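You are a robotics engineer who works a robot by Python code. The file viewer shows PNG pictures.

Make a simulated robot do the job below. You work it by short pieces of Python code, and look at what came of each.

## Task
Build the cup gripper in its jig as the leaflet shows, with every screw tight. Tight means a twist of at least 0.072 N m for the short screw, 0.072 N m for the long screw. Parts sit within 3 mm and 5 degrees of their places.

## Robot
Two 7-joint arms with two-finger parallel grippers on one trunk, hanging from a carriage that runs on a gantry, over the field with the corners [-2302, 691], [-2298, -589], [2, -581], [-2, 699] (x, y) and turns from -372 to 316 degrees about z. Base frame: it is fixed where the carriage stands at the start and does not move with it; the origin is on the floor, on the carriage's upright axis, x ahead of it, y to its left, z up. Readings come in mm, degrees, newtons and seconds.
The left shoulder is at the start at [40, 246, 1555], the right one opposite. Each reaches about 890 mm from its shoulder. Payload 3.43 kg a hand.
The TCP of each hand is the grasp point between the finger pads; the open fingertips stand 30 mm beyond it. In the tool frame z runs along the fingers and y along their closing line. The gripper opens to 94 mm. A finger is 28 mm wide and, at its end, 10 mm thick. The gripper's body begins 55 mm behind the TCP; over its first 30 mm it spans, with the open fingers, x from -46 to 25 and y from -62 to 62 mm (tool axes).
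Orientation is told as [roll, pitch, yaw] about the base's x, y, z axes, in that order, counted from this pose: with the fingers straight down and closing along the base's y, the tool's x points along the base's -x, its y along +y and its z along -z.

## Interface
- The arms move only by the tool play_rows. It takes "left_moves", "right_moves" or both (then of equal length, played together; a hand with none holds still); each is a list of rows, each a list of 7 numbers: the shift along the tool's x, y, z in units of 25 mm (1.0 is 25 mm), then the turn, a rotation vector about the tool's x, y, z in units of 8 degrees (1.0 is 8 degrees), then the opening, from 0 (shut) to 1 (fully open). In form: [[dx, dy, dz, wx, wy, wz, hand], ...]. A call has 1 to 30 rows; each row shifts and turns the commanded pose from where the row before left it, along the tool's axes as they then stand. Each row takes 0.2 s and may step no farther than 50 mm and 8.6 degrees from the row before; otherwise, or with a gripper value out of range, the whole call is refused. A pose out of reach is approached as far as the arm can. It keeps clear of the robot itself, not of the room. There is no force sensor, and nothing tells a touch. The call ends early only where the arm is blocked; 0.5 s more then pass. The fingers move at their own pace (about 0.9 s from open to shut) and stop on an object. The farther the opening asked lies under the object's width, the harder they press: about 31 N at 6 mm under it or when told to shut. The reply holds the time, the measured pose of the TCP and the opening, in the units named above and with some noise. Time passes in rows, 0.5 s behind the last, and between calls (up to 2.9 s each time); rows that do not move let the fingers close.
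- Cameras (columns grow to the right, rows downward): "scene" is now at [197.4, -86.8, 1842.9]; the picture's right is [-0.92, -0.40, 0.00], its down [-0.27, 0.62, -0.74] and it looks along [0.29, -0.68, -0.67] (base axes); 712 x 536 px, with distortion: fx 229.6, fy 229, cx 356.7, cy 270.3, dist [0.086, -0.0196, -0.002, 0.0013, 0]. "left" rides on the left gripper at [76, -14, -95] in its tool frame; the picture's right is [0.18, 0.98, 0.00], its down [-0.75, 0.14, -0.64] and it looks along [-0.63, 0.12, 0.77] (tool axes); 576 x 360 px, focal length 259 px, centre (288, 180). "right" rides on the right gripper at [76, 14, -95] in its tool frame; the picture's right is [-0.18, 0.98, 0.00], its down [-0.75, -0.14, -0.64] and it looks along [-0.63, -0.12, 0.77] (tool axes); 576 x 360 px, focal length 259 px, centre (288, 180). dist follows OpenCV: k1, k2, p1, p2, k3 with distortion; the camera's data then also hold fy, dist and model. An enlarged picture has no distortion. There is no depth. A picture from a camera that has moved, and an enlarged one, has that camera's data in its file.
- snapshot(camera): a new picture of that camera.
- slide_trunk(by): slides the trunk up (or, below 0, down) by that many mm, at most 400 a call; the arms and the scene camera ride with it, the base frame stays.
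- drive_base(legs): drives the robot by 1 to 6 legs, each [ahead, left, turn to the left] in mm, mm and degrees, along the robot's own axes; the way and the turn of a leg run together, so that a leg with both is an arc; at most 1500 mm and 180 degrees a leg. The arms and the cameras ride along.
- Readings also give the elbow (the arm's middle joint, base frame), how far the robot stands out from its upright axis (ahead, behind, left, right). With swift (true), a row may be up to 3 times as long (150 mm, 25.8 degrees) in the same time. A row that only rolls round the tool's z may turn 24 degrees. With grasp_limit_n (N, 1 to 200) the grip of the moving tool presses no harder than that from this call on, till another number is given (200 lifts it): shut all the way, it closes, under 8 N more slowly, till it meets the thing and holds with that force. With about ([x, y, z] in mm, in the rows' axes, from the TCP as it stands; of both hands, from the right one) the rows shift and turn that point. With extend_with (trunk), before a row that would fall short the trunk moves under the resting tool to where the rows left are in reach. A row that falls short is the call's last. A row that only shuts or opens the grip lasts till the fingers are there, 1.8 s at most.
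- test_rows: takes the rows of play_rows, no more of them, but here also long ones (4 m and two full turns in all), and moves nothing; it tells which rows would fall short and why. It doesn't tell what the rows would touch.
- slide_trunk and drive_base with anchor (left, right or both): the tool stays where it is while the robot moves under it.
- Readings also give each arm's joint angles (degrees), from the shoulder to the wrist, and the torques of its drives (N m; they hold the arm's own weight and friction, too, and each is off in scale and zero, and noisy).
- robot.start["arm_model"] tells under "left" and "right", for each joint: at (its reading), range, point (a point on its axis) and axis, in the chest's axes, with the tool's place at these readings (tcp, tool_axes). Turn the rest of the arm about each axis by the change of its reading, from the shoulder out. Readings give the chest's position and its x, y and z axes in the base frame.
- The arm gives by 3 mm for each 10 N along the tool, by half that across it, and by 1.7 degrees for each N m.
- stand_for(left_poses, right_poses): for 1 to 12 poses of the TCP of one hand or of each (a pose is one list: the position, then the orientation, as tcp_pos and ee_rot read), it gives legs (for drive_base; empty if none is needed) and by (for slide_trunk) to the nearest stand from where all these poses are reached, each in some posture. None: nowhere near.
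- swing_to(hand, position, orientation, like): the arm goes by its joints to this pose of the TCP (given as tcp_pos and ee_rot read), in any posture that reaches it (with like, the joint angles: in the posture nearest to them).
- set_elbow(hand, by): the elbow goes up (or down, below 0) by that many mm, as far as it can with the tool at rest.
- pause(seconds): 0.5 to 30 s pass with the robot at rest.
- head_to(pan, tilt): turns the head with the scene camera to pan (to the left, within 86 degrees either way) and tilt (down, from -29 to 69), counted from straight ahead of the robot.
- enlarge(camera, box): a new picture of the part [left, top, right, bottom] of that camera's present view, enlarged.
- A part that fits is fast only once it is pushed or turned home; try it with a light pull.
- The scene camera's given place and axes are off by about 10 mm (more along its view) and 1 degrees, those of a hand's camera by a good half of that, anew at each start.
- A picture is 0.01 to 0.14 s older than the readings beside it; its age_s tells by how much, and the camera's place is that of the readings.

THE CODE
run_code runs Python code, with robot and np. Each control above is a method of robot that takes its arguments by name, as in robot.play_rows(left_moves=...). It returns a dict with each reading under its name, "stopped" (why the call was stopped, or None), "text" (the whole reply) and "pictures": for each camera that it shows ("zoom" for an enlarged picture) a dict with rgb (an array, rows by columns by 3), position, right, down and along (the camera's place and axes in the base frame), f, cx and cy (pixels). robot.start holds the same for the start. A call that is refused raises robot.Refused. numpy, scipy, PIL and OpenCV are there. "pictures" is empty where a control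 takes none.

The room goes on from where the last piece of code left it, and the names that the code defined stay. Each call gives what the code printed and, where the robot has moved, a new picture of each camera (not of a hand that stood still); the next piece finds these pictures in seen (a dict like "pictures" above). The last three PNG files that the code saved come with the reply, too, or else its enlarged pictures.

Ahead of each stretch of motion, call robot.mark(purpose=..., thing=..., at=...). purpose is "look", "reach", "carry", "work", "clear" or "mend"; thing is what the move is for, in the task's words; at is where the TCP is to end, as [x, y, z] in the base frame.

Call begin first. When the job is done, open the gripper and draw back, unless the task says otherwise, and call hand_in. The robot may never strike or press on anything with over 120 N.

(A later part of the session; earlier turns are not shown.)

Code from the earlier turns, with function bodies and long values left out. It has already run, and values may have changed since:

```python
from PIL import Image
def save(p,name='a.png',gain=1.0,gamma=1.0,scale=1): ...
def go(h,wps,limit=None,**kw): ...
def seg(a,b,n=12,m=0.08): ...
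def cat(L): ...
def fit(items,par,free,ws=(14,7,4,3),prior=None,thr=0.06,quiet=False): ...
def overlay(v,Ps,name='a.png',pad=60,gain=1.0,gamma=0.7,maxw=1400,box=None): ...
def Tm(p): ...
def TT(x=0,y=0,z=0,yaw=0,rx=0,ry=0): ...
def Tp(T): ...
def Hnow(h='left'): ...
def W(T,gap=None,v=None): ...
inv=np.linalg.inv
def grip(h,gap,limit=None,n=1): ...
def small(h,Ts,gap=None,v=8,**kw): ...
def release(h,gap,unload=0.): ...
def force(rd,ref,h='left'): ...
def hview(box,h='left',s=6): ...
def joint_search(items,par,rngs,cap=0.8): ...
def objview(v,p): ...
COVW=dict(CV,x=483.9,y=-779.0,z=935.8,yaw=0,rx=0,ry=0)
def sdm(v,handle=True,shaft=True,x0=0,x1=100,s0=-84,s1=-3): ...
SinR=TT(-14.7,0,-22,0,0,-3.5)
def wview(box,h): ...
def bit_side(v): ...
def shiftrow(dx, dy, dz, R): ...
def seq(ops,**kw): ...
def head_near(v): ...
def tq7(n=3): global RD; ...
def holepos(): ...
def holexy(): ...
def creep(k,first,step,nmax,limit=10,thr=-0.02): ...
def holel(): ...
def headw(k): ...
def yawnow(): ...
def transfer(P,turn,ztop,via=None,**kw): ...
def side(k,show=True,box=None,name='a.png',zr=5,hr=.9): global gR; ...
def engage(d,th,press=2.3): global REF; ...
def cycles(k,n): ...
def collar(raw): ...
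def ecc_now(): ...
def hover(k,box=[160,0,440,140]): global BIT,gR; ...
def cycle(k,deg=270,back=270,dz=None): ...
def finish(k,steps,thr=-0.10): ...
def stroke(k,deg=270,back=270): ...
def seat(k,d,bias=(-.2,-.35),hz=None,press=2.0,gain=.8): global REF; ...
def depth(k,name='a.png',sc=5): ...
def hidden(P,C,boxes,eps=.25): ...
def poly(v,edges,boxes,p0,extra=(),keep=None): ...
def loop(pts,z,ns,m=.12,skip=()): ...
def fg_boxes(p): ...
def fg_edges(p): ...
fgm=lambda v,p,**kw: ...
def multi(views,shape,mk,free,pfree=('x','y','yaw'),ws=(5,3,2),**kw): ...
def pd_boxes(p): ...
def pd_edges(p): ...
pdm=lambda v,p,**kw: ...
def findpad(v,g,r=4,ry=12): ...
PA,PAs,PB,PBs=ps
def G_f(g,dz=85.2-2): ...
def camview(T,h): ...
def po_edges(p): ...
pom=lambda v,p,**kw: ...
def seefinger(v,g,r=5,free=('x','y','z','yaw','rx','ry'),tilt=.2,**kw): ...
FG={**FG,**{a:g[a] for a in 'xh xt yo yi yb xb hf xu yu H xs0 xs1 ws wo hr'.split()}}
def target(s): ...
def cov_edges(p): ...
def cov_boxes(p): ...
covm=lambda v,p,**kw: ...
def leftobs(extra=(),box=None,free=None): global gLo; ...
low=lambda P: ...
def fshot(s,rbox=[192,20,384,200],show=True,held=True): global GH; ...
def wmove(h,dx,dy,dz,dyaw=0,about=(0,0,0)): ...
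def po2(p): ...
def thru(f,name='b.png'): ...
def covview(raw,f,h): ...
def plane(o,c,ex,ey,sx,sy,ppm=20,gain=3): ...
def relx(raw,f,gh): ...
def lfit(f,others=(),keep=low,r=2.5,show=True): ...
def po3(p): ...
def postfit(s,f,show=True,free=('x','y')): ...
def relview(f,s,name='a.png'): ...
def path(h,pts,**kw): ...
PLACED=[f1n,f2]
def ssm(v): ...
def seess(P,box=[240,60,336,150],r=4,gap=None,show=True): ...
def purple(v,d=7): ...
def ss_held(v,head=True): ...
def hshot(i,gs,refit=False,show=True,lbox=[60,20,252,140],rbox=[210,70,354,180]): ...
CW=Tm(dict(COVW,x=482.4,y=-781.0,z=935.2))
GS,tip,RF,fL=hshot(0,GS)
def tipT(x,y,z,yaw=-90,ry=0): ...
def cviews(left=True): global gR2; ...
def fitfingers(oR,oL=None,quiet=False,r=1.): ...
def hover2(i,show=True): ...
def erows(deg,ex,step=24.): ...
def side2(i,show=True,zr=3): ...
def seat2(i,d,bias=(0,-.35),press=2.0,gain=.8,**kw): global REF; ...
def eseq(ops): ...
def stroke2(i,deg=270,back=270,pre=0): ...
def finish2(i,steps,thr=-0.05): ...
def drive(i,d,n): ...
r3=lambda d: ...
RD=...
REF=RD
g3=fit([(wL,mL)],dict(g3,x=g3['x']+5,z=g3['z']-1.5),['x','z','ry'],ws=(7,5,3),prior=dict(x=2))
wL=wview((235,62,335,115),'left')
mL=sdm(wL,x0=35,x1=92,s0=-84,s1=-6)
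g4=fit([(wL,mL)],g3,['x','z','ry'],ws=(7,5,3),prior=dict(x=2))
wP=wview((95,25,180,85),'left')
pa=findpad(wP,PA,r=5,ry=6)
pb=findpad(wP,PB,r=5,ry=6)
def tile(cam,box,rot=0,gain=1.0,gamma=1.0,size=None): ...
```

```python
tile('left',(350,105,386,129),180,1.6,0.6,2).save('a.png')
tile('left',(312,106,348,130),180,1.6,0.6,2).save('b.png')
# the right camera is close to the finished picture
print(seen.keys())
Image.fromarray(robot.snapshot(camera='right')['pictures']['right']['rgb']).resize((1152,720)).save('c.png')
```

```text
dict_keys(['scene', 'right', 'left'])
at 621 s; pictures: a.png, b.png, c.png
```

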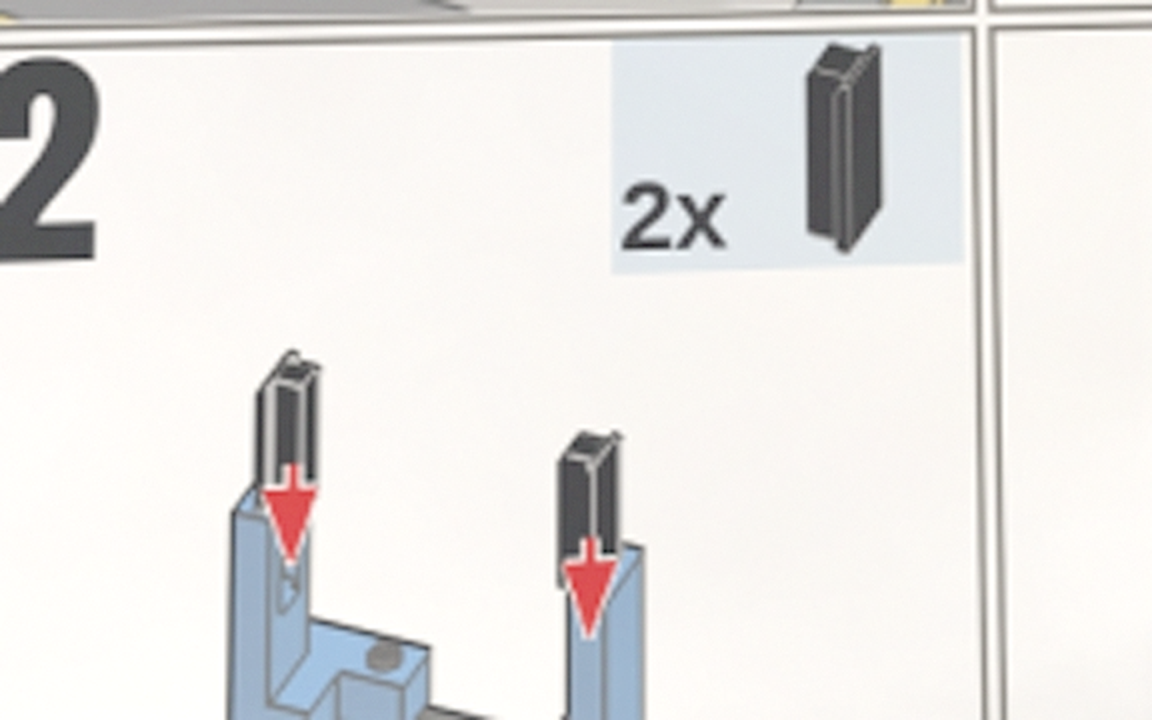

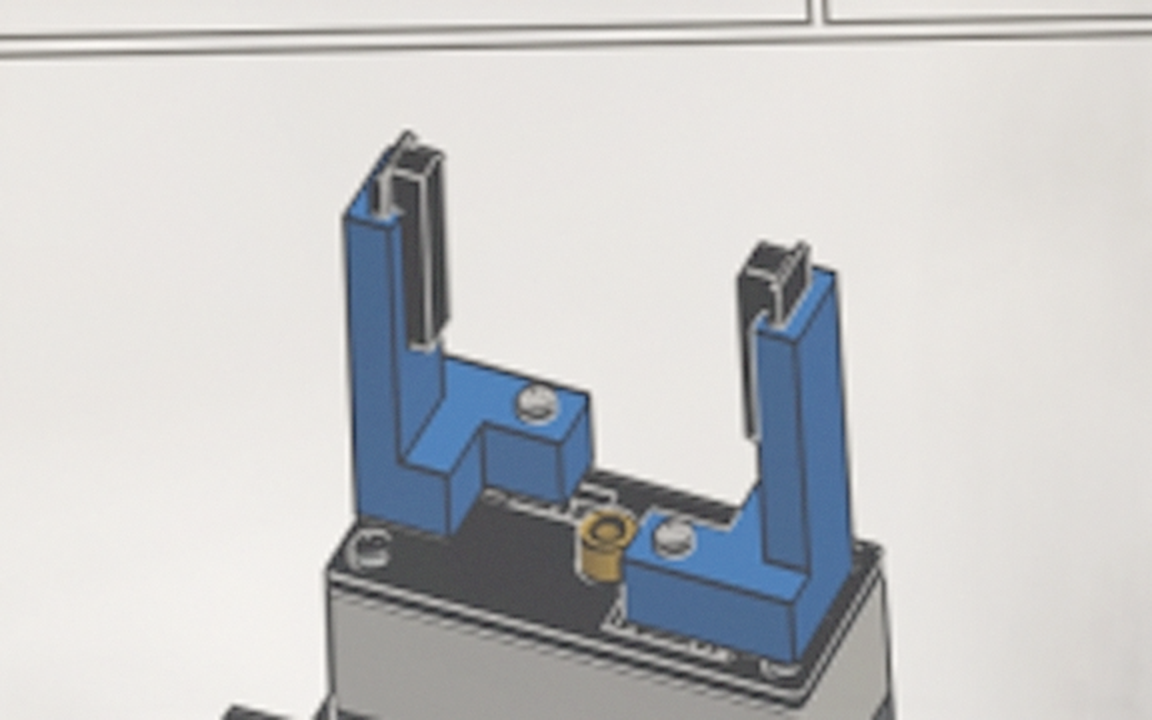

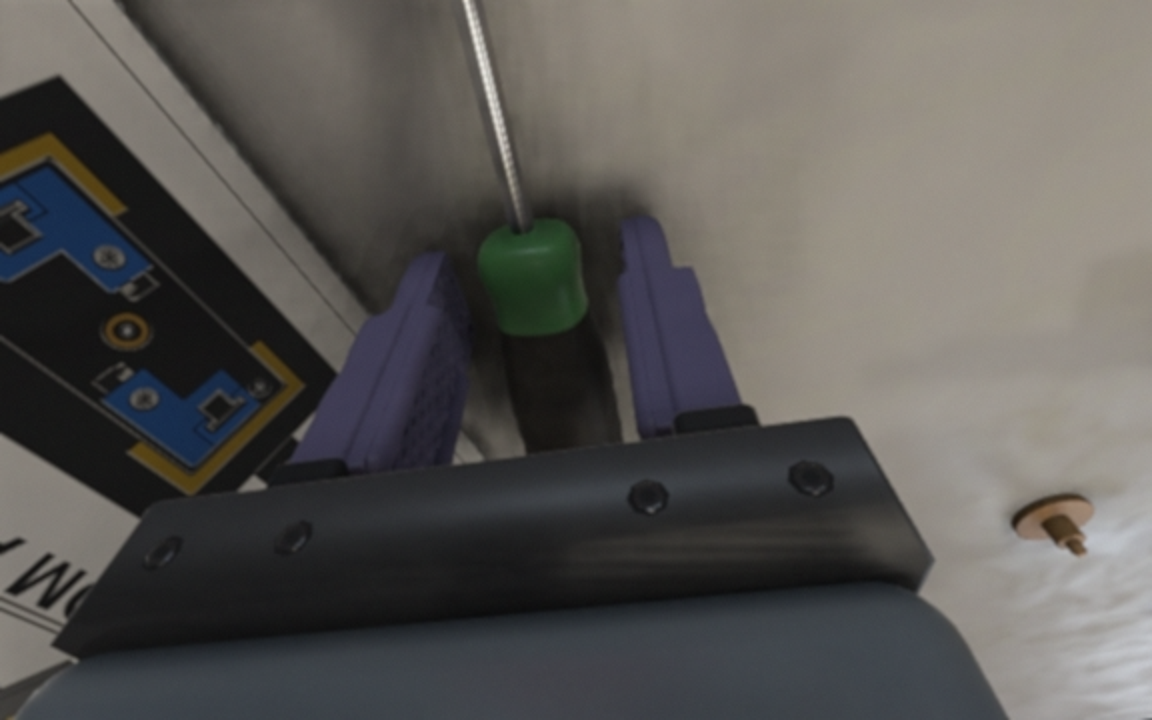

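```python
PBr=dict(PB,x=180.3,y=-911,yaw=19.5)
GB=Tm(PBr)@TT(6.1,0,69.8,90)
print(r3(Tp(GB)))
robot.mark(purpose='reach',thing='pad',at=[float(x) for x in GB[:3,3].round()])
go('right',[W(TT(406,-1063,930,-12.4),46,25),W(TT(335,-995,975,30),40),W(TT(205,-918,978,100),34),W(GB@TT(0,0,24),34,20)])
```

```text
{'x': 186.05, 'y': -908.96, 'z': 919.8, 'rx': 0.0, 'ry': 0.0, 'yaw': 109.5}
t 625.2 right tcp [188.3, -906.9, 943.6] [0.1, 0.2, 109.6] gap 34.2 q [68.3, 53.6, -106.6, 121.7, -66.6, -28.6, 22.5] chestz 1407.5 stopped None
at 625 s; pictures: scene, right
```

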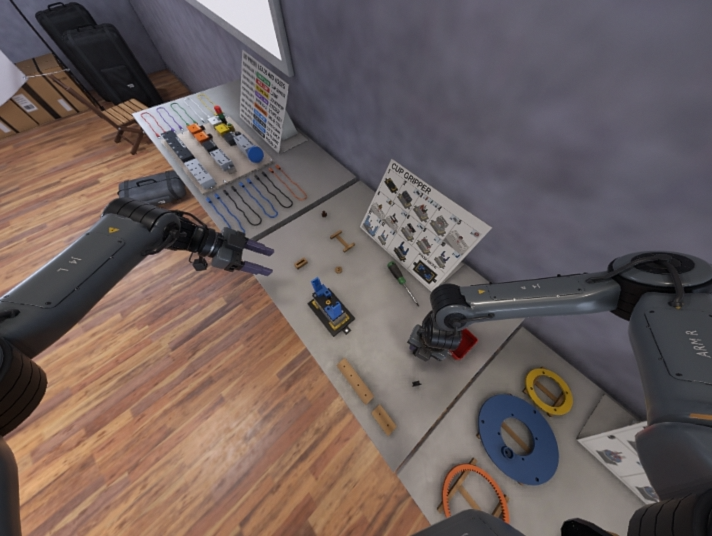

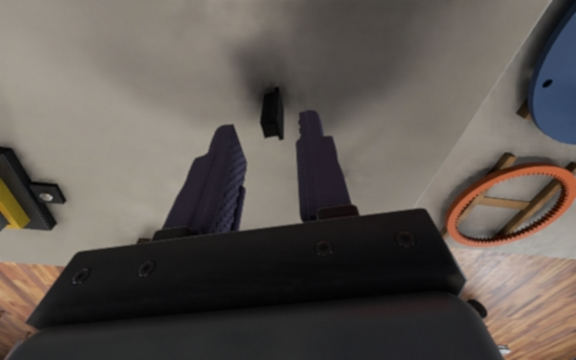

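```python
wB=wview((240,78,310,148),'right')
pb=findpad(wB,PBr,r=4,ry=6)
print(r3(Tp(inv(wB['Th'])@Tm(pb))))
Image.fromarray(overlay(wB,[pdm(wB,pb)(pb)],None,gain=3,pad=40,maxw=900)).save('a.png')
I=tile('right',(244,82,304,144),0,3,0.8,2);I.save('b.png')
tile('left',(140,42,184,82),180,2.5,0.8,2).save('c.png')
```

```text
fit: n 37 of 78 inl 37 med 0.16 x=179.96(0.03) y=-910.90(0.10) yaw=21.68(0.19)
{'x': 0.66, 'y': 4.97, 'z': -92.71, 'rx': 0.1, 'ry': -0.3, 'yaw': -87.88}
at 625 s; pictures: a.png, b.png, c.png
```

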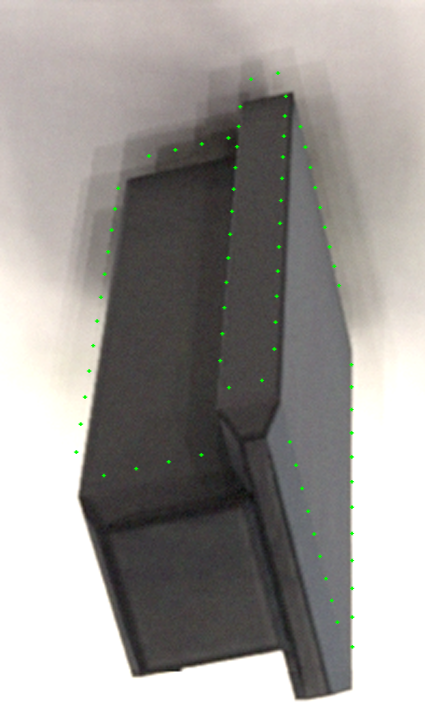

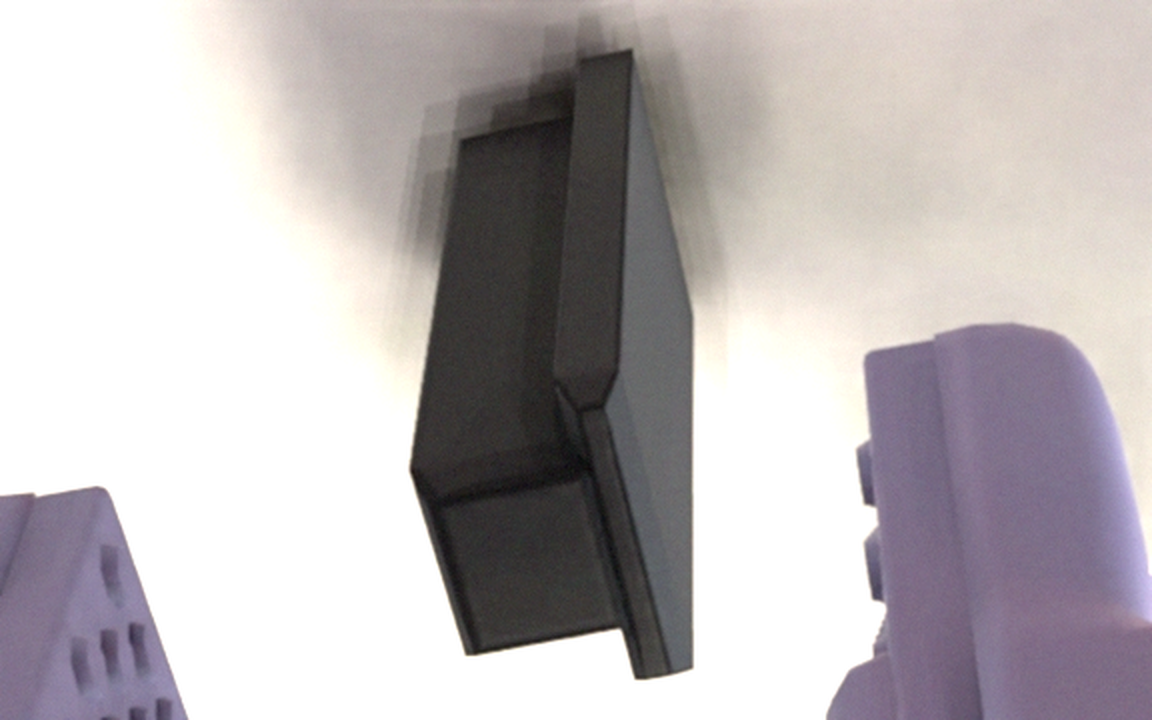

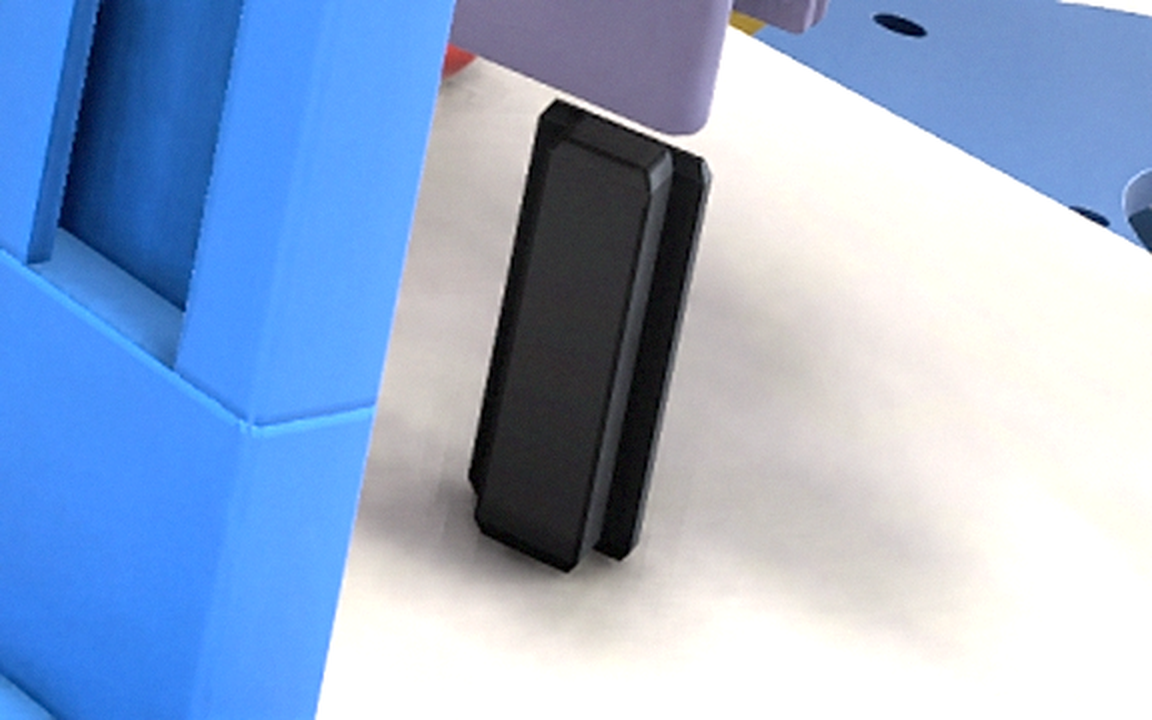

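```python
def pd_edges(p):
    t,w,n,wn,H,c,cb,i=[p[k] for k in 't w n wn H ch cb ci'.split()]
    pts=[(0,-w),(t,-w),(t,-wn),(n,-wn),(n,wn),(t,wn),(t,w),(0,w)]
    pti=[(i,-w+i),(t-i,-w+i),(t-i,-wn+i),(n-i,-wn+i),(n-i,wn-i),(t-i,wn-i),(t-i,w-i),(i,w-i)]
    L=loop(pts,cb,[3,2,6,8,6,2,3,12],m=.2)+loop(pts,H-c,[3,2,6,8,6,2,3,12],m=.2)+loop(pti,H,[2,2,6,8,6,2,2,12],m=.2)+loop(pti,0,[2,2,6,8,6,2,2,12],m=.2)
    L+=[seg((x,y,cb+1),(x,y,H-c-1),16) for x,y in [(0,-w),(t,-w),(n,-wn),(n,wn),(t,w),(0,w)]]
    return cat(L)
def pd_boxes(p):
    i=p['ci'];return [(0,p['t'],-p['w'],p['w'],p['cb'],p['H']-p['ch']),(0,p['n'],-p['wn'],p['wn'],p['cb'],p['H']-p['ch']),(i,p['t']-i,-p['w']+i,p['w']-i,0,p['H']),(i,p['n']-i,-p['wn']+i,p['wn']-i,0,p['H'])]
p0=dict(pb,t=3.6,w=9.2,n=12,wn=5.7,H=50,ch=2.5,cb=2.5,ci=1.0)
p1=joint_search([(wB,pdm(wB,p0))],p0,dict(x=(1,.25),y=(4,.5),yaw=(3,1)))
p1=fit([(wB,pdm(wB,p1))],p1,['x','y','yaw'],ws=(5,3))
wPB=wview((145,44,180,80),'left')
q0=dict(p1,x=178.4,y=-909.8);q1=joint_search([(wPB,pdm(wPB,q0))],q0,dict(x=(3,.5),y=(2,.5)));q1=fit([(wPB,pdm(wPB,q1))],q1,['x','y'],ws=(5,3))
(pR,pL),ms=multi([(wB,p1),(wPB,q1)],{k:p1[k] for k in 't w n wn H ch cb ci'.split()},pdm,['t','w','n','wn','H','ch','cb','ci'],ws=(5,3,2,2),thr=0.04)
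Image.fromarray(overlay(wB,[ms[0](pR)],None,gain=3,pad=40,maxw=900)).save('a.png')
Image.fromarray(overlay(wPB,[ms[1](pL)],None,gain=3,pad=40,maxw=900)[::-1,::-1]).save('b.png')
print(r3(pR));print(r3(Tp(inv(wB['Th'])@Tm(pR))))
```

```text
fit: n 104 of 167 inl 98 med 0.34 x=179.69(0.02) y=-910.76(0.04) yaw=20.51(0.13)
fit: n 143 of 188 inl 132 med 0.29 x=181.03(0.17) y=-907.98(0.10)
fit: n 251 of 355 inl 242 med 0.14 t=3.53(0.04) w=9.17(0.05) n=12.15(0.03) wn=5.59(0.03) H=50.13(0.15) ch=2.36(0.13) cb=2.03(0.17) ci=0.91(0.03) x0_=179.71(0.02) y0_=-910.74(0.07) yaw0_=20.56(0.16) x1_=181.08(0.23) y1_=-908.16(0.15) yaw1_=22.27(0.50)
{'t': 3.53, 'w': 9.17, 'n': 12.15, 'wn': 5.59, 'H': 50.13, 'ch': 2.36, 'cb': 2.03, 'ci': 0.91, 'x': 179.71, 'y': -910.74, 'z': 850, 'yaw': 20.56, 'rx': 0, 'ry': 0}
{'x': 0.9, 'y': 5.14, 'z': -92.71, 'rx': 0.11, 'ry': -0.29, 'yaw': -89.0}
at 625 s; pictures: a.png, b.png
```

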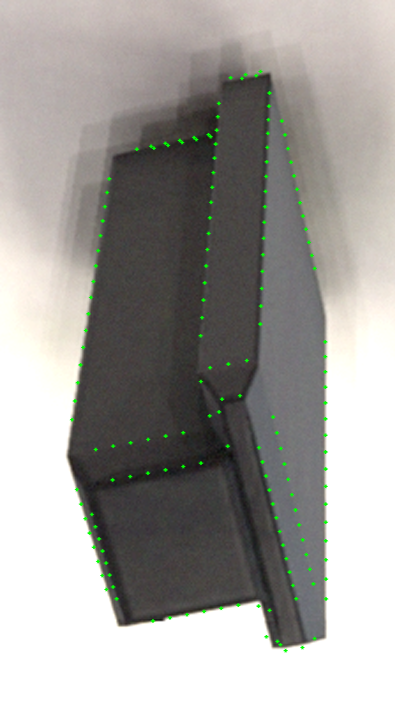

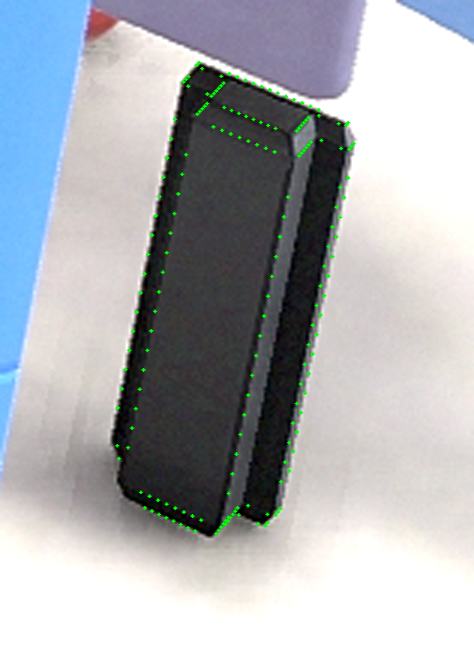

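```python
PDS={k:pR[k] for k in 't w n wn H ch cb ci'.split()}
PIN=TT(0,6.08,-69.8,-90)
def flat(T): p=Tp(T);return TT(p['x'],p['y'],p['z'],p['yaw'])
D=flat(inv(wB['Th'])@Tm(pR)@inv(PIN));print(r3(Tp(D)))
small('right',flat(Hnow('right')@D),26,v=9)
wB2=wview((240,78,310,160),'right')
p2=findpad(wB2,pR,r=2,ry=3);pin=Tp(inv(wB2['Th'])@Tm(p2));print(r3(pin))
Image.fromarray(overlay(wB2,[pdm(wB2,p2)(p2)],None,gain=3,pad=80,maxw=900)).save('a.png')
```

```text
{'x': 0.87, 'y': -0.58, 'z': -22.88, 'rx': 0.0, 'ry': 0.0, 'yaw': 1.0}
t 626.5 right tcp [187.7, -906.3, 921.1] [-0.1, -0.1, 110.7] gap 26.4 q [65.7, 52.9, -107.4, 118.7, -62.8, -29.9, 18.2] chestz 1407.5 stopped None
fit: n 115 of 166 inl 102 med 0.34 x=180.85(0.02) y=-910.11(0.04) yaw=20.60(0.13)
{'x': -0.84, 'y': 6.51, 'z': -69.94, 'rx': -0.09, 'ry': 0.15, 'yaw': -90.01}
at 626 s; pictures: scene, right, a.png
```

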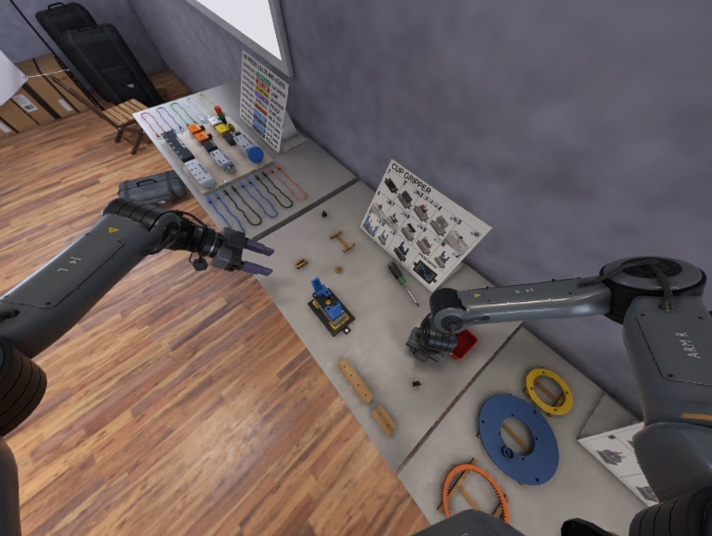

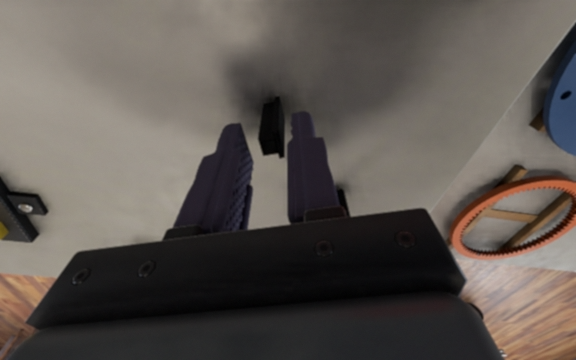

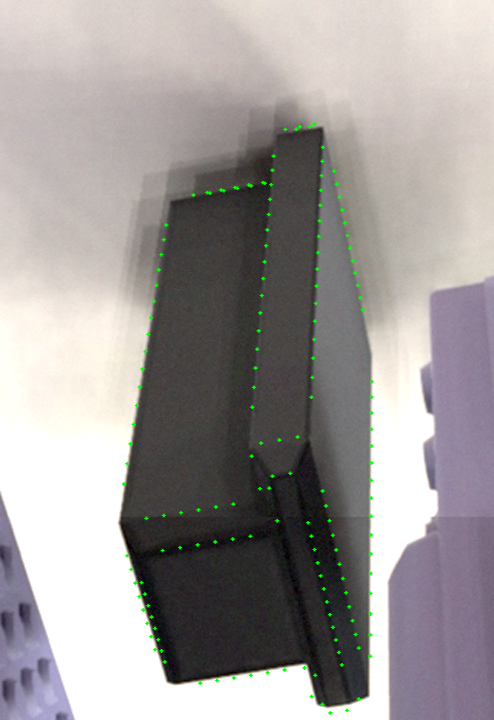

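```python
grip('right',0)
vB=hview((240,78,310,160),'right')
m=pdm(vB,pin);pinB=fit([(vB,m)],pin,['x','y','z','yaw','rx','ry'],ws=(5,3,2),prior=dict(z=.5,rx=1,ry=1));print(r3(pinB))
Image.fromarray(overlay(vB,[m(pinB)],None,gain=3,pad=80,maxw=900)).save('a.png')
tile('left',(140,42,184,82),180,2.5,0.8,2).save('c.png')
```

```text
t 627.2 right tcp [187.7, -906.4, 921.1] [-0.1, -0.1, 110.7] gap 11.3 q [65.7, 52.8, -107.4, 118.7, -62.8, -29.9, 18.2] chestz 1407.5 stopped None
Traceback (most recent call last):
  File "code362", line 4, in <module>
    m=pdm(vB,pin);pinB=fit([(vB,m)],pin,['x','y','z','yaw','rx','ry'],ws=(5,3,2),prior=dict(z=.5,rx=1,ry=1));print(r3(pinB))
  File "code258", line 9, in <lambda>
    pdm=lambda v,p,**kw:poly(v,pd_edges,pd_boxes,p,**kw)
                        ~~~~^^^^^^^^^^^^^^^^^^^^^^^^^^^^
  File "code256", line 12, in poly
    P,_=edges(p0);C=(inv(Tm(p0))@np.r_[v['position'],1])[:3];vis=~hidden(P,C,boxes(p0))
        ~~~~~^^^^
  File "code360", line 3, in pd_edges
    t,w,n,wn,H,c,cb,i=[p[k] for k in 't w n wn H ch cb ci'.split()]
                       ~^^^
KeyError: 't'
at 627 s; pictures: scene, right, 3490_zoom.png, 3491_zoom.png
```

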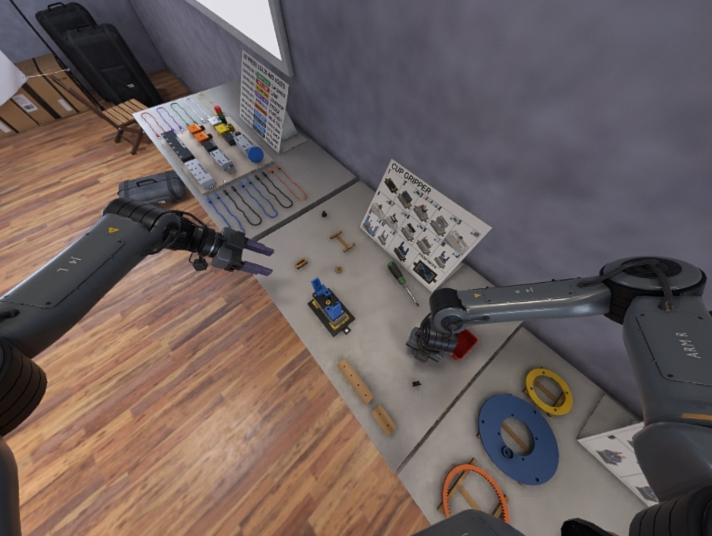

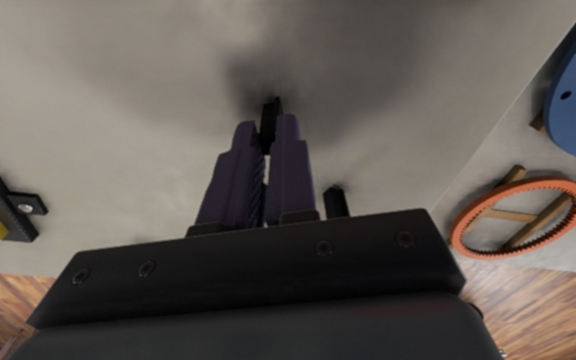

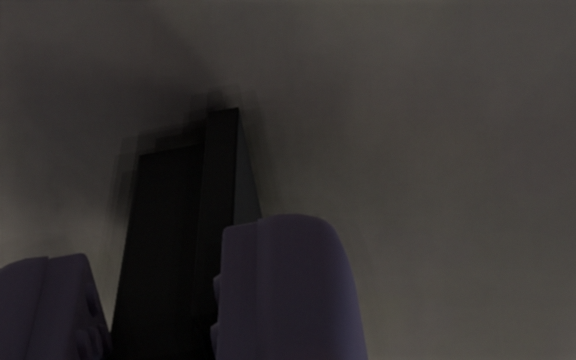

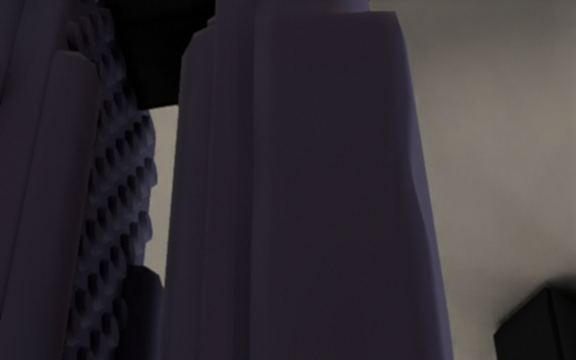

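```python
FBOX=[(-14.8,14.8,5.3,17,-30.8,55),(-14.8,14.8,-17,-5.3,-30.8,55)]
pin=dict(PDS,**pin)
pdh=lambda v,p,**kw:pdm(v,p,extra=[(np.eye(4),FBOX)],**kw)
m=pdh(vB,pin);pinB=fit([(vB,m)],pin,['x','y','z','yaw','rx','ry'],ws=(5,3,2),prior=dict(z=.3,rx=1,ry=1,yaw=.5),thr=.04);print(r3(pinB))
Image.fromarray(overlay(vB,[m(pinB)],None,gain=3,pad=80,maxw=900)).save('a.png')
tile('left',(140,42,184,82),180,2.5,0.8,2).save('c.png')
```

```text
fit: n 67 of 91 inl 66 med 0.17 x=-0.69(0.08) y=6.43(0.04) z=-69.96(0.11) yaw=-90.00(0.13) rx=-0.05(0.11) ry=0.16(0.07)
{'t': 3.53, 'w': 9.17, 'n': 12.15, 'wn': 5.59, 'H': 50.13, 'ch': 2.36, 'cb': 2.03, 'ci': 0.91, 'x': -0.69, 'y': 6.43, 'z': -69.96, 'rx': -0.05, 'ry': 0.16, 'yaw': -90.0}
at 627 s; pictures: a.png, c.png
```

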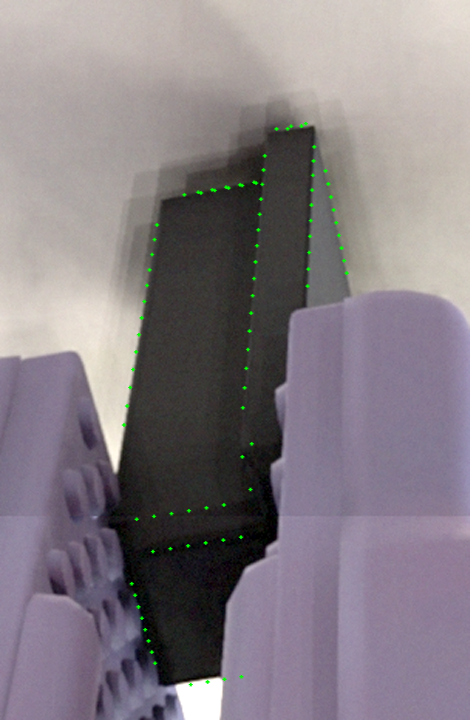

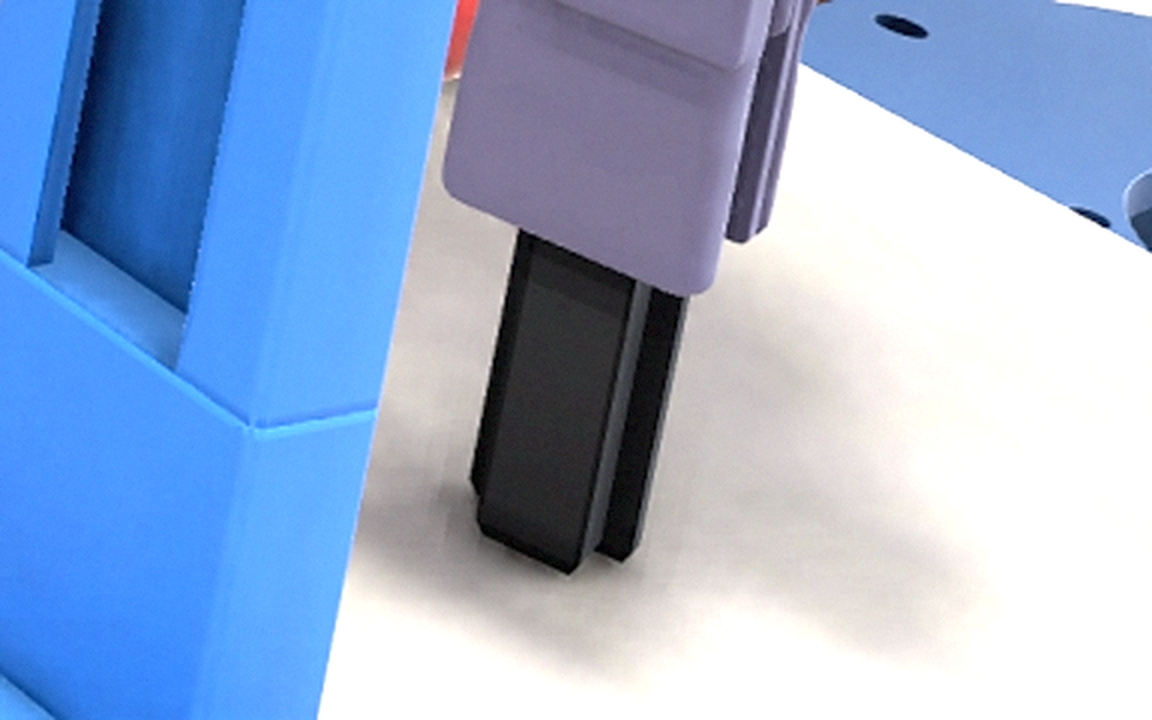

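```python
print(CW if isinstance(CW,dict) else r3(Tp(CW)), COVW)
print([r3({k:p[k] for k in 'x y z yaw rx ry'.split()}) for p in PLACED])
wF=wview((150,0,300,112),'left')
FW=[]
for i in (0,1):
    g=dict(PLACED[i],**Tp(Tm(dict(COVW,rx=0,ry=0))@Tm(PLACED[i])))
    m=fgm(wF,g);g=joint_search([(wF,m)],g,dict(x=(6,.5),z=(5,.5)))
    m=fgm(wF,g);g=fit([(wF,m)],g,['x','y','z','yaw','rx','ry'],ws=(7,5,3,2));FW.append(g)
Image.fromarray(overlay(wF,[fgm(wF,g)(g) for g in FW],None,gain=1.5,pad=30,maxw=1200)[::-1,::-1]).save('a.png')
```

```text
{'x': 482.4, 'y': -781.0, 'z': 935.2, 'rx': 0.0, 'ry': 0.0, 'yaw': 0.0} {'x': 484.1, 'y': -779.05, 'z': 935.2, 'yaw': 0, 'rx': 0, 'ry': 0, 'hr': 2.825444210956474, 'pr': 3.4506949078865308, 'cr': 7.5659629556459285, 's0': 7.234502975810276, 's1': 40.593584003034174, 'c0': 9.69250016491996, 'c1': 21.215463613442303}
[{'x': 24.91, 'y': -15.42, 'z': 6.28, 'yaw': 179.1, 'rx': 0.1, 'ry': 0.02}, {'x': -24.49, 'y': 16.02, 'z': 5.86, 'yaw': -0.62, 'rx': 0.47, 'ry': -0.06}]
fit: n 103 of 166 inl 98 med 0.35 x=509.32(0.25) y=-793.28(0.22) z=942.45(0.26) yaw=178.30(0.20) rx=0.37(0.11) ry=-0.07(0.08)
fit: n 137 of 216 inl 131 med 0.33 x=459.44(0.22) y=-763.14(0.15) z=941.89(0.12) yaw=-0.95(0.17) rx=-0.03(0.13) ry=0.31(0.19)
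at 627 s; pictures: a.png
```

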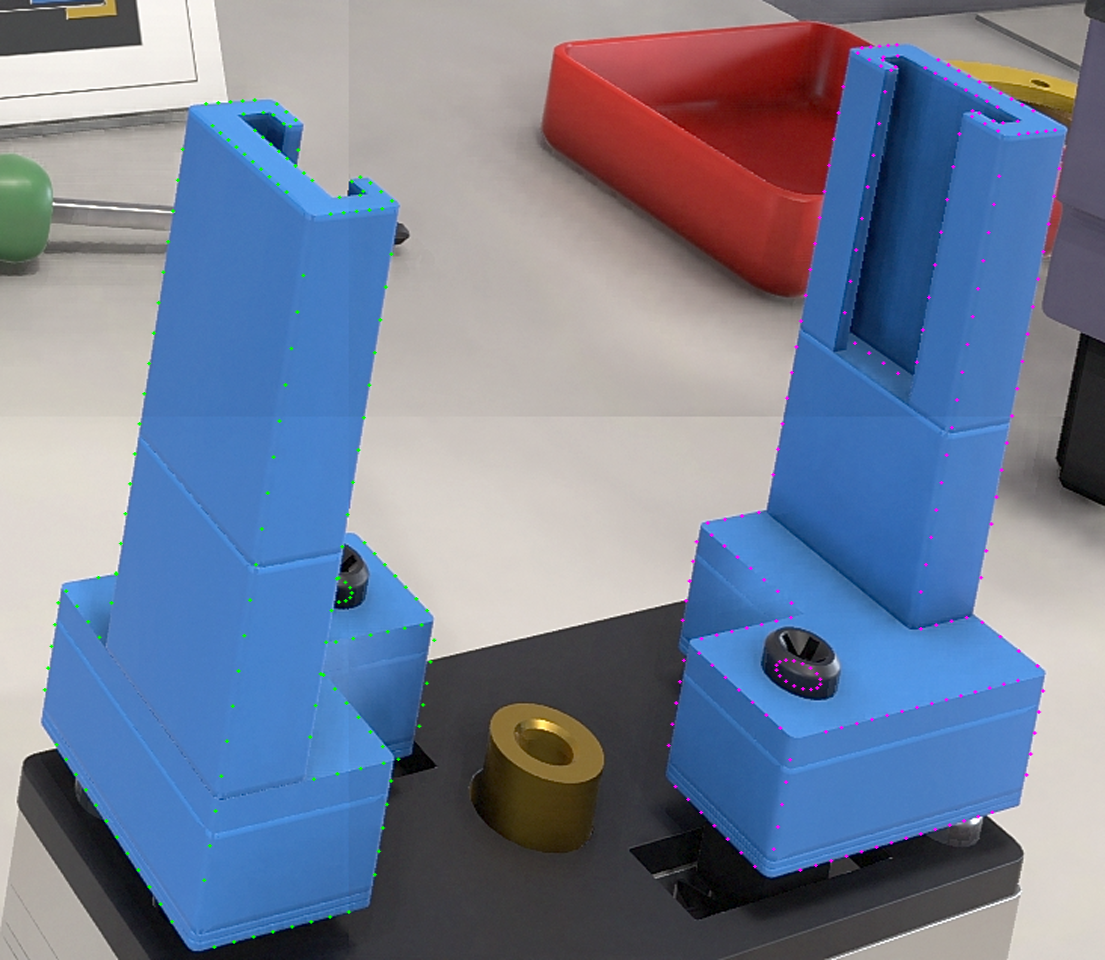

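```python
g=dict(FW[1],zs=45.3);m=fgm(wF,g)
g=fit([(wF,m)],g,['x','y','z','yaw','rx','ry','zs','H'],ws=(4,3,2),thr=.03)
print(r3(g))
Image.fromarray(overlay(wF,[m(g)],None,gain=1.5,pad=30,maxw=1200)[::-1,::-1]).save('a.png')
```

```text
fit: n 132 of 216 inl 130 med 0.25 x=459.92(0.56) y=-762.81(0.44) z=942.25(0.44) yaw=-0.98(0.18) rx=0.02(0.13) ry=0.26(0.17) zs=44.76(0.17) H=85.06(0.21)
{'xh': -33.7, 'xt': 9.91, 'yo': 9.01, 'yi': -8.94, 'yb': -28.07, 'xb': -10.22, 'hf': 18.03, 'xu': -22.61, 'yu': -2.32, 'H': 85.06, 'xs0': -29.18, 'xs1': -24.66, 'ws': 9.81, 'wo': 6.14, 'zs': 44.76, 'hr': 2.64, 'x': 459.92, 'y': -762.81, 'z': 942.25, 'yaw': -0.98, 'rx': 0.02, 'ry': 0.26}
at 627 s; pictures: a.png
```

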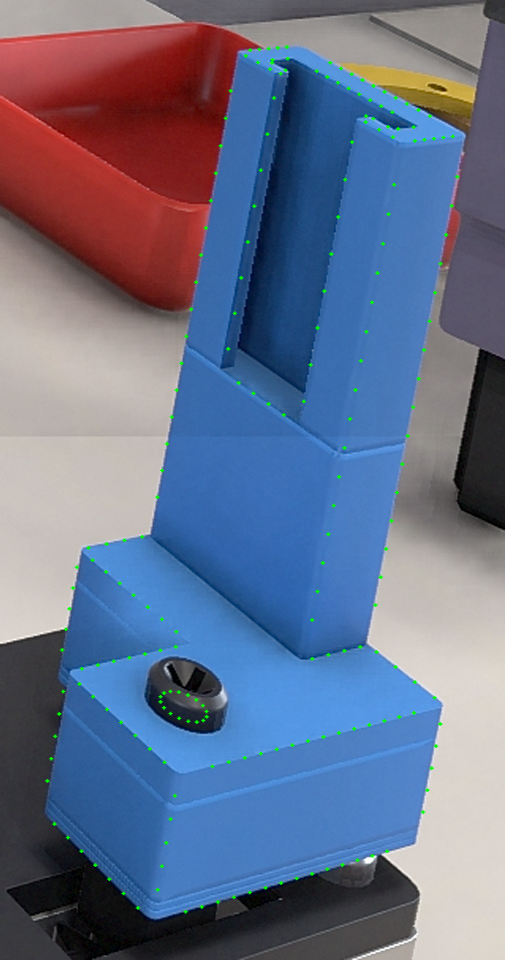

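```python
FG['zs']=45.0
for p in PLACED+FW: p['zs']=45.0
XS=(FG['xs0']+FG['xs1'])/2-PDS['t']/2;YS=(FG['yb']+FG['yu'])/2
SL=lambda h:TT(XS,YS,FG['H']+h)
CWT=CW if not isinstance(CW,dict) else Tm(CW)
F1=CWT@TT(-24.5,15.9,6.2,-0.8)
T1=flat(F1@SL(9)@inv(Tm(pinB)));print(r3(Tp(T1)))
H=Hnow('right')
robot.mark(purpose='carry',thing='pad',at=[float(x) for x in (F1@SL(-40)@inv(Tm(pinB)))[:3,3].round()])
go('right',[W(TT(0,0,25)@H,None,20),W(TT(290,-850,1085,98)),W(TT(395,-793,1124,90)),W(TT(0,0,12)@T1,None,25),W(T1,None,8)])
```

```text
{'x': 435.24, 'y': -779.35, 'z': 1105.61, 'rx': 0.0, 'ry': 0.0, 'yaw': 89.2}
t 630.3 right tcp [437.3, -777.5, 1106.0] [-0.3, 0.1, 89.4] gap 11.3 q [102.8, 9.7, -114.4, 91.2, -67.5, 11.8, 60.0] chestz 1408.2 stopped None
at 630 s; pictures: scene, right
```

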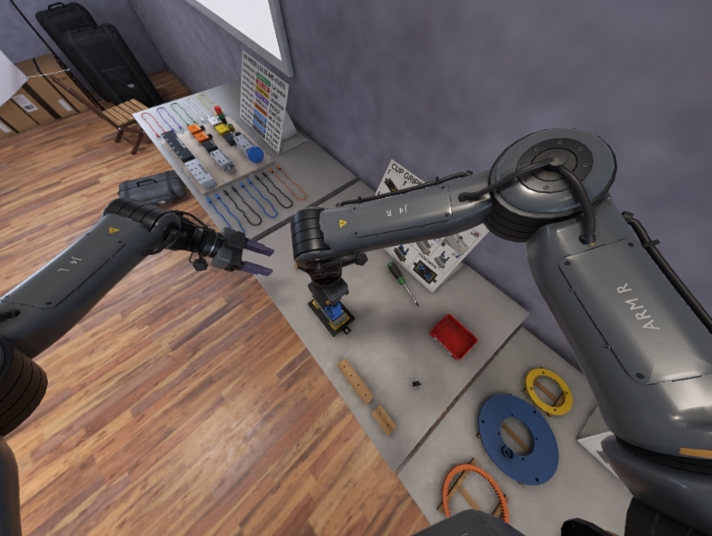

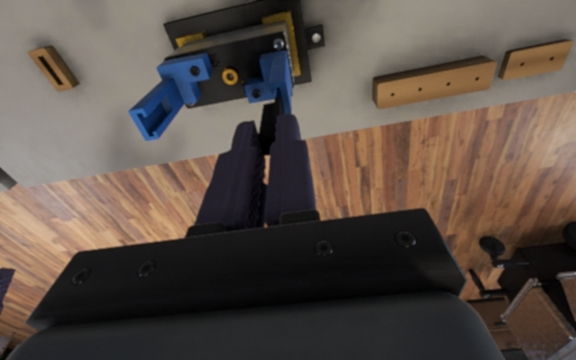

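```python
def pfit(i,pinX,boxL,boxR=(236,44,304,125),r=4,first=True):
    """pad against finger i, from both hand cameras; gives the pad's pose in the finger's frame"""
    global FW,vRR,wLL,fR,pRR,pLL,fL
    vRR=hview(boxR,'right');Th=vRR['Th']
    pRR=fit([(vRR,pdh(vRR,pinX))],pinX,['x','y','ry','rx'],ws=(3,2),prior=dict(rx=.3,ry=.3,x=.5),thr=.04,quiet=True)
    wLL=wview(boxL,'left')
    pg=dict(PDS,**Tp(TT(*OFFLR)@Th@Tm(pinX)))
    ex=[(Tm(pg),pd_boxes(pg))]
    fL=fit([(wLL,fgm(wLL,FW[i],extra=ex))],FW[i],['x','y','rx','ry','yaw'],ws=(4,3,2),prior=dict(yaw=.3,ry=.3),quiet=True)
    exh=[(Tm(pg)@inv(Tm(pinX)),FBOX),(Tm(fL),fg_boxes(fL))]
    m=pdm(wLL,pg,extra=exh)
    pLL=joint_search([(wLL,m)],pg,dict(x=(r,.4),z=(r*.6,.4))) if r else pg
    exh=[(Tm(pLL)@inv(Tm(pinX)),FBOX),(Tm(fL),fg_boxes(fL))];m=pdm(wLL,pLL,extra=exh)
    pLL=fit([(wLL,m)],pLL,['x','z'],ws=(4,3,2),thr=.04,quiet=True)
    # right camera: the finger, in the hand's frame
    relL=inv(Tm(fL))@Tm(pLL)
    fg=dict(fL,**Tp(Tm(pinX)@inv(relL)));exr=[(np.eye(4),FBOX),(Tm(pinX),pd_boxes(pinX))]
    mr=fgm(vRR,fg,extra=exr);fg=joint_search([(vRR,mr)],fg,dict(x=(r,.4),y=(r,.4))) if r else fg
    fR=fit([(vRR,fgm(vRR,fg,extra=exr))],fg,['x','y','rx','ry','yaw'],ws=(5,3,2),prior=dict(yaw=.3,rx=.3,ry=.3),quiet=True)
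    # joint fit: the pad in the finger's frame, with each camera's finger pose held
    oL=objview(wLL,fL);oR=objview(vRR,fR);oL.pop('_g',None);oR.pop('_g',None)
    q=dict(PDS,**Tp(inv(Tm(fR))@Tm(pRR)));qL=dict(PDS,**Tp(relL))
    f0=dict(fL,x=0,y=0,z=0,yaw=0,rx=0,ry=0)
    # rays through the pad's lower end, as each camera sees it
    A=np.zeros((3,3));b=np.zeros(3)
    for o,pp in ((oL,qL),(oR,q)):
        X=(Tm(pp)@np.r_[3,0,2,1])[:3];d=X-o['position'];d/=np.linalg.norm(d);M=np.eye(3)-np.outer(d,d);A+=M;b+=M@X
    X=np.linalg.solve(A,b);res=[]
    for o,pp in ((oL,qL),(oR,q)):
        Xo=(Tm(pp)@np.r_[3,0,2,1])[:3];d=Xo-o['position'];d/=np.linalg.norm(d);res.append(np.linalg.norm((np.eye(3)-np.outer(d,d))@(X-Xo)))
    e=X-np.r_[XS+3,YS,FG['H']+2]
    print('pad off slot (finger frame) x %.2f y %.2f h %.2f | miss %.2f | right: yaw %.1f rx %.1f ry %.1f | left: yaw %.1f rx %.1f ry %.1f'%(*e,sum(res),q['yaw'],q['rx'],q['ry'],qL['yaw'],qL['rx'],qL['ry']))
    print(' R only',(Tm(q)[:3,3]-SL(0)[:3,3]).round(2),' L only',(Tm(qL)[:3,3]-SL(0)[:3,3]).round(2),'| finger',r3({k:fL[k] for k in 'x y z yaw rx ry'.split()}),'| in hand',r3({k:pRR[k] for k in 'x y rx ry'.split()}))
    Image.fromarray(overlay(wLL,[m(pLL),fgm(wLL,fL,extra=[(Tm(pLL),pd_boxes(pLL))])(fL)],None,gain=1.8,pad=20,maxw=1000)[::-1,::-1]).save('a.png')
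    Image.fromarray(overlay(vRR,[pdh(vRR,pRR)(pRR),fgm(vRR,fR,extra=exr)(fR)],None,gain=2.2,pad=20,maxw=1000)).save('b.png')
    return e
OFFLR=(1.7,1.9,0)
BOXL=[(215,0,290,135),(150,0,222,140)]
e=pfit(1,pinB,BOXL[1])
```

```text
pad off slot (finger frame) x -0.52 y 1.88 h 6.22 | miss 0.23 | right: yaw 0.2 rx -0.4 ry -0.4 | left: yaw 0.3 rx -0.2 ry -0.5
 R only [-0.55  2.07  5.91]  L only [-1.19  1.18  5.86] | finger {'x': 459.39, 'y': -763.22, 'z': 941.89, 'yaw': -0.96, 'rx': -0.01, 'ry': 0.29} | in hand {'x': -0.52, 'y': 6.44, 'rx': -0.06, 'ry': 0.2}
at 630 s; pictures: a.png, b.png
```

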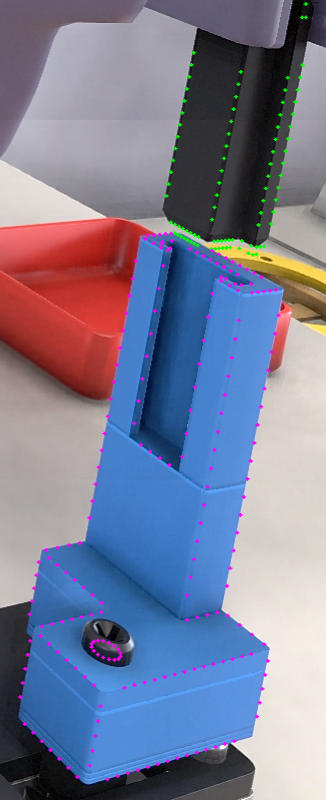

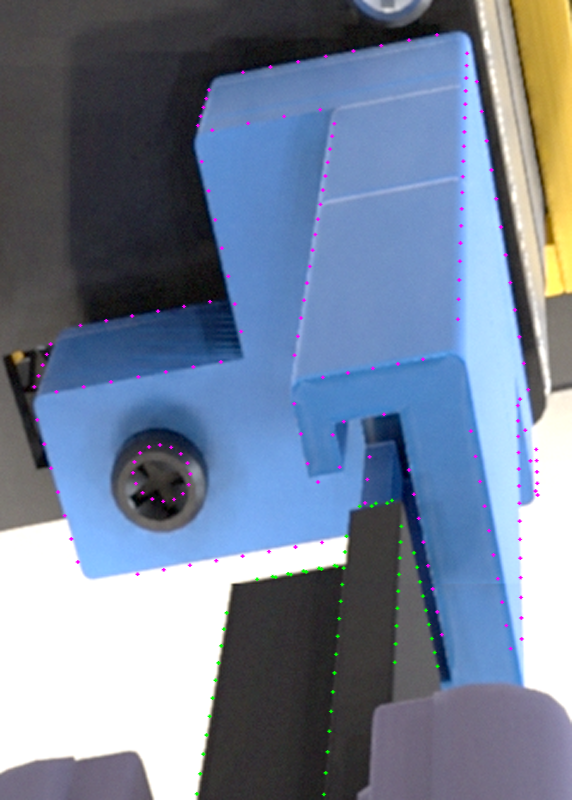

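```python
def pfit(i,pinX,boxL,boxR=(236,44,304,125),r=4,new=True,h0=None):
    """pad against finger i, from both hand cameras; gives the pad's offset in the finger's frame"""
    global FW,vRR,wLL,fR,pRR,pLL,fL,OFFLR
    if new: vRR=hview(boxR,'right');wLL=wview(boxL,'left')
    Th=vRR['Th']
    pRR=fit([(vRR,pdh(vRR,pinX))],pinX,['x','y','ry','rx'],ws=(3,2),prior=dict(rx=.3,ry=.3,x=.5),thr=.04,quiet=True)
    pg=dict(PDS,**Tp(TT(*OFFLR)@Th@Tm(pinX)))
    ex=[(Tm(pg),pd_boxes(pg))]
    fL=fit([(wLL,fgm(wLL,FW[i],extra=ex))],FW[i],['x','y','rx','ry','yaw'],ws=(4,3,2),prior=dict(yaw=.3,ry=.3),quiet=True)
    mk=lambda p:pdm(wLL,p,extra=[(Tm(p)@inv(Tm(pinX)),FBOX),(Tm(fL),fg_boxes(fL))],keep=lambda P:P[:,2]<36)
    m=mk(pg)
    pLL=joint_search([(wLL,m)],pg,dict(x=(r,.25),z=(1.5,.25))) if r else pg
    m=mk(pLL);pLL=fit([(wLL,m)],pLL,['x','z'],ws=(4,3,2),thr=.04,quiet=True)
    relL=inv(Tm(fL))@Tm(pLL)
    fg=dict(fL,**Tp(Tm(pinX)@inv(relL)));exr=[(np.eye(4),FBOX),(Tm(pinX),pd_boxes(pinX))]
    mr=fgm(vRR,fg,extra=exr);fg=joint_search([(vRR,mr)],fg,dict(x=(r,.4),y=(r,.4),z=(2,1))) if r else fg
    fR=fit([(vRR,fgm(vRR,fg,extra=exr))],fg,['x','y','z','rx','ry','yaw'],ws=(5,3,2),prior=dict(yaw=.3,rx=.3,ry=.3),quiet=True)
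    oL=objview(wLL,fL);oR=objview(vRR,fR);oL.pop('_g',None);oR.pop('_g',None)
    q=dict(PDS,**Tp(inv(Tm(fR))@Tm(pRR)));qL=dict(PDS,**Tp(relL))
    A=np.zeros((3,3));b=np.zeros(3)
    for o,pp in ((oL,qL),(oR,q)):
        X=(Tm(pp)@np.r_[3,0,2,1])[:3];d=X-o['position'];d/=np.linalg.norm(d);M=np.eye(3)-np.outer(d,d);A+=M;b+=M@X
    X=np.linalg.solve(A,b);res=[]
    for o,pp in ((oL,qL),(oR,q)):
        Xo=(Tm(pp)@np.r_[3,0,2,1])[:3];d=Xo-o['position'];d/=np.linalg.norm(d);res.append(np.linalg.norm((np.eye(3)-np.outer(d,d))@(X-Xo)))
    e=X-np.r_[XS+3,YS,FG['H']+2]
    print('pad off slot (finger frame) x %.2f y %.2f h %.2f | miss %.2f | right: yaw %.1f rx %.1f ry %.1f | left: yaw %.1f rx %.1f ry %.1f'%(*e,sum(res),q['yaw'],q['rx'],q['ry'],qL['yaw'],qL['rx'],qL['ry']))
    print(' R only',(Tm(q)[:3,3]-SL(0)[:3,3]).round(2),' L only',(Tm(qL)[:3,3]-SL(0)[:3,3]).round(2),'| finger',r3({k:fL[k] for k in 'x y z yaw rx ry'.split()}),'| in hand',r3({k:pRR[k] for k in 'x y rx ry'.split()}))
    print(' left-right offset',((Tm(fL)@TT(*(e+SL(0)[:3,3])))[:3,3]-(Th@Tm(pinX))[:3,3]).round(2))
    top=lambda P:P[:,2]>55
    Image.fromarray(overlay(wLL,[m(pLL),fgm(wLL,fL,extra=[(Tm(pLL),pd_boxes(pLL))],keep=top)(fL)],None,gain=1.8,pad=30,maxw=1000)[::-1,::-1]).save('a.png')
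    Image.fromarray(overlay(vRR,[pdh(vRR,pRR)(pRR),fgm(vRR,fR,extra=exr)(fR)],None,gain=2.2,pad=20,maxw=1000)).save('b.png')
    return e
OFFLR=(1.7,1.9,0.5)
e=pfit(1,pinB,BOXL[1],new=False)
```

```text
pad off slot (finger frame) x -0.79 y 1.52 h 7.56 | miss 0.11 | right: yaw 0.2 rx -0.4 ry -0.4 | left: yaw 0.3 rx -0.2 ry -0.5
 R only [-0.62  1.89  6.54]  L only [-1.26  1.18  7.36] | finger {'x': 459.39, 'y': -763.22, 'z': 941.89, 'yaw': -0.96, 'rx': -0.01, 'ry': 0.29} | in hand {'x': -0.52, 'y': 6.44, 'rx': -0.06, 'ry': 0.2}
 left-right offset [ 0.86  2.23 -1.02]
at 630 s; pictures: a.png, b.png
```

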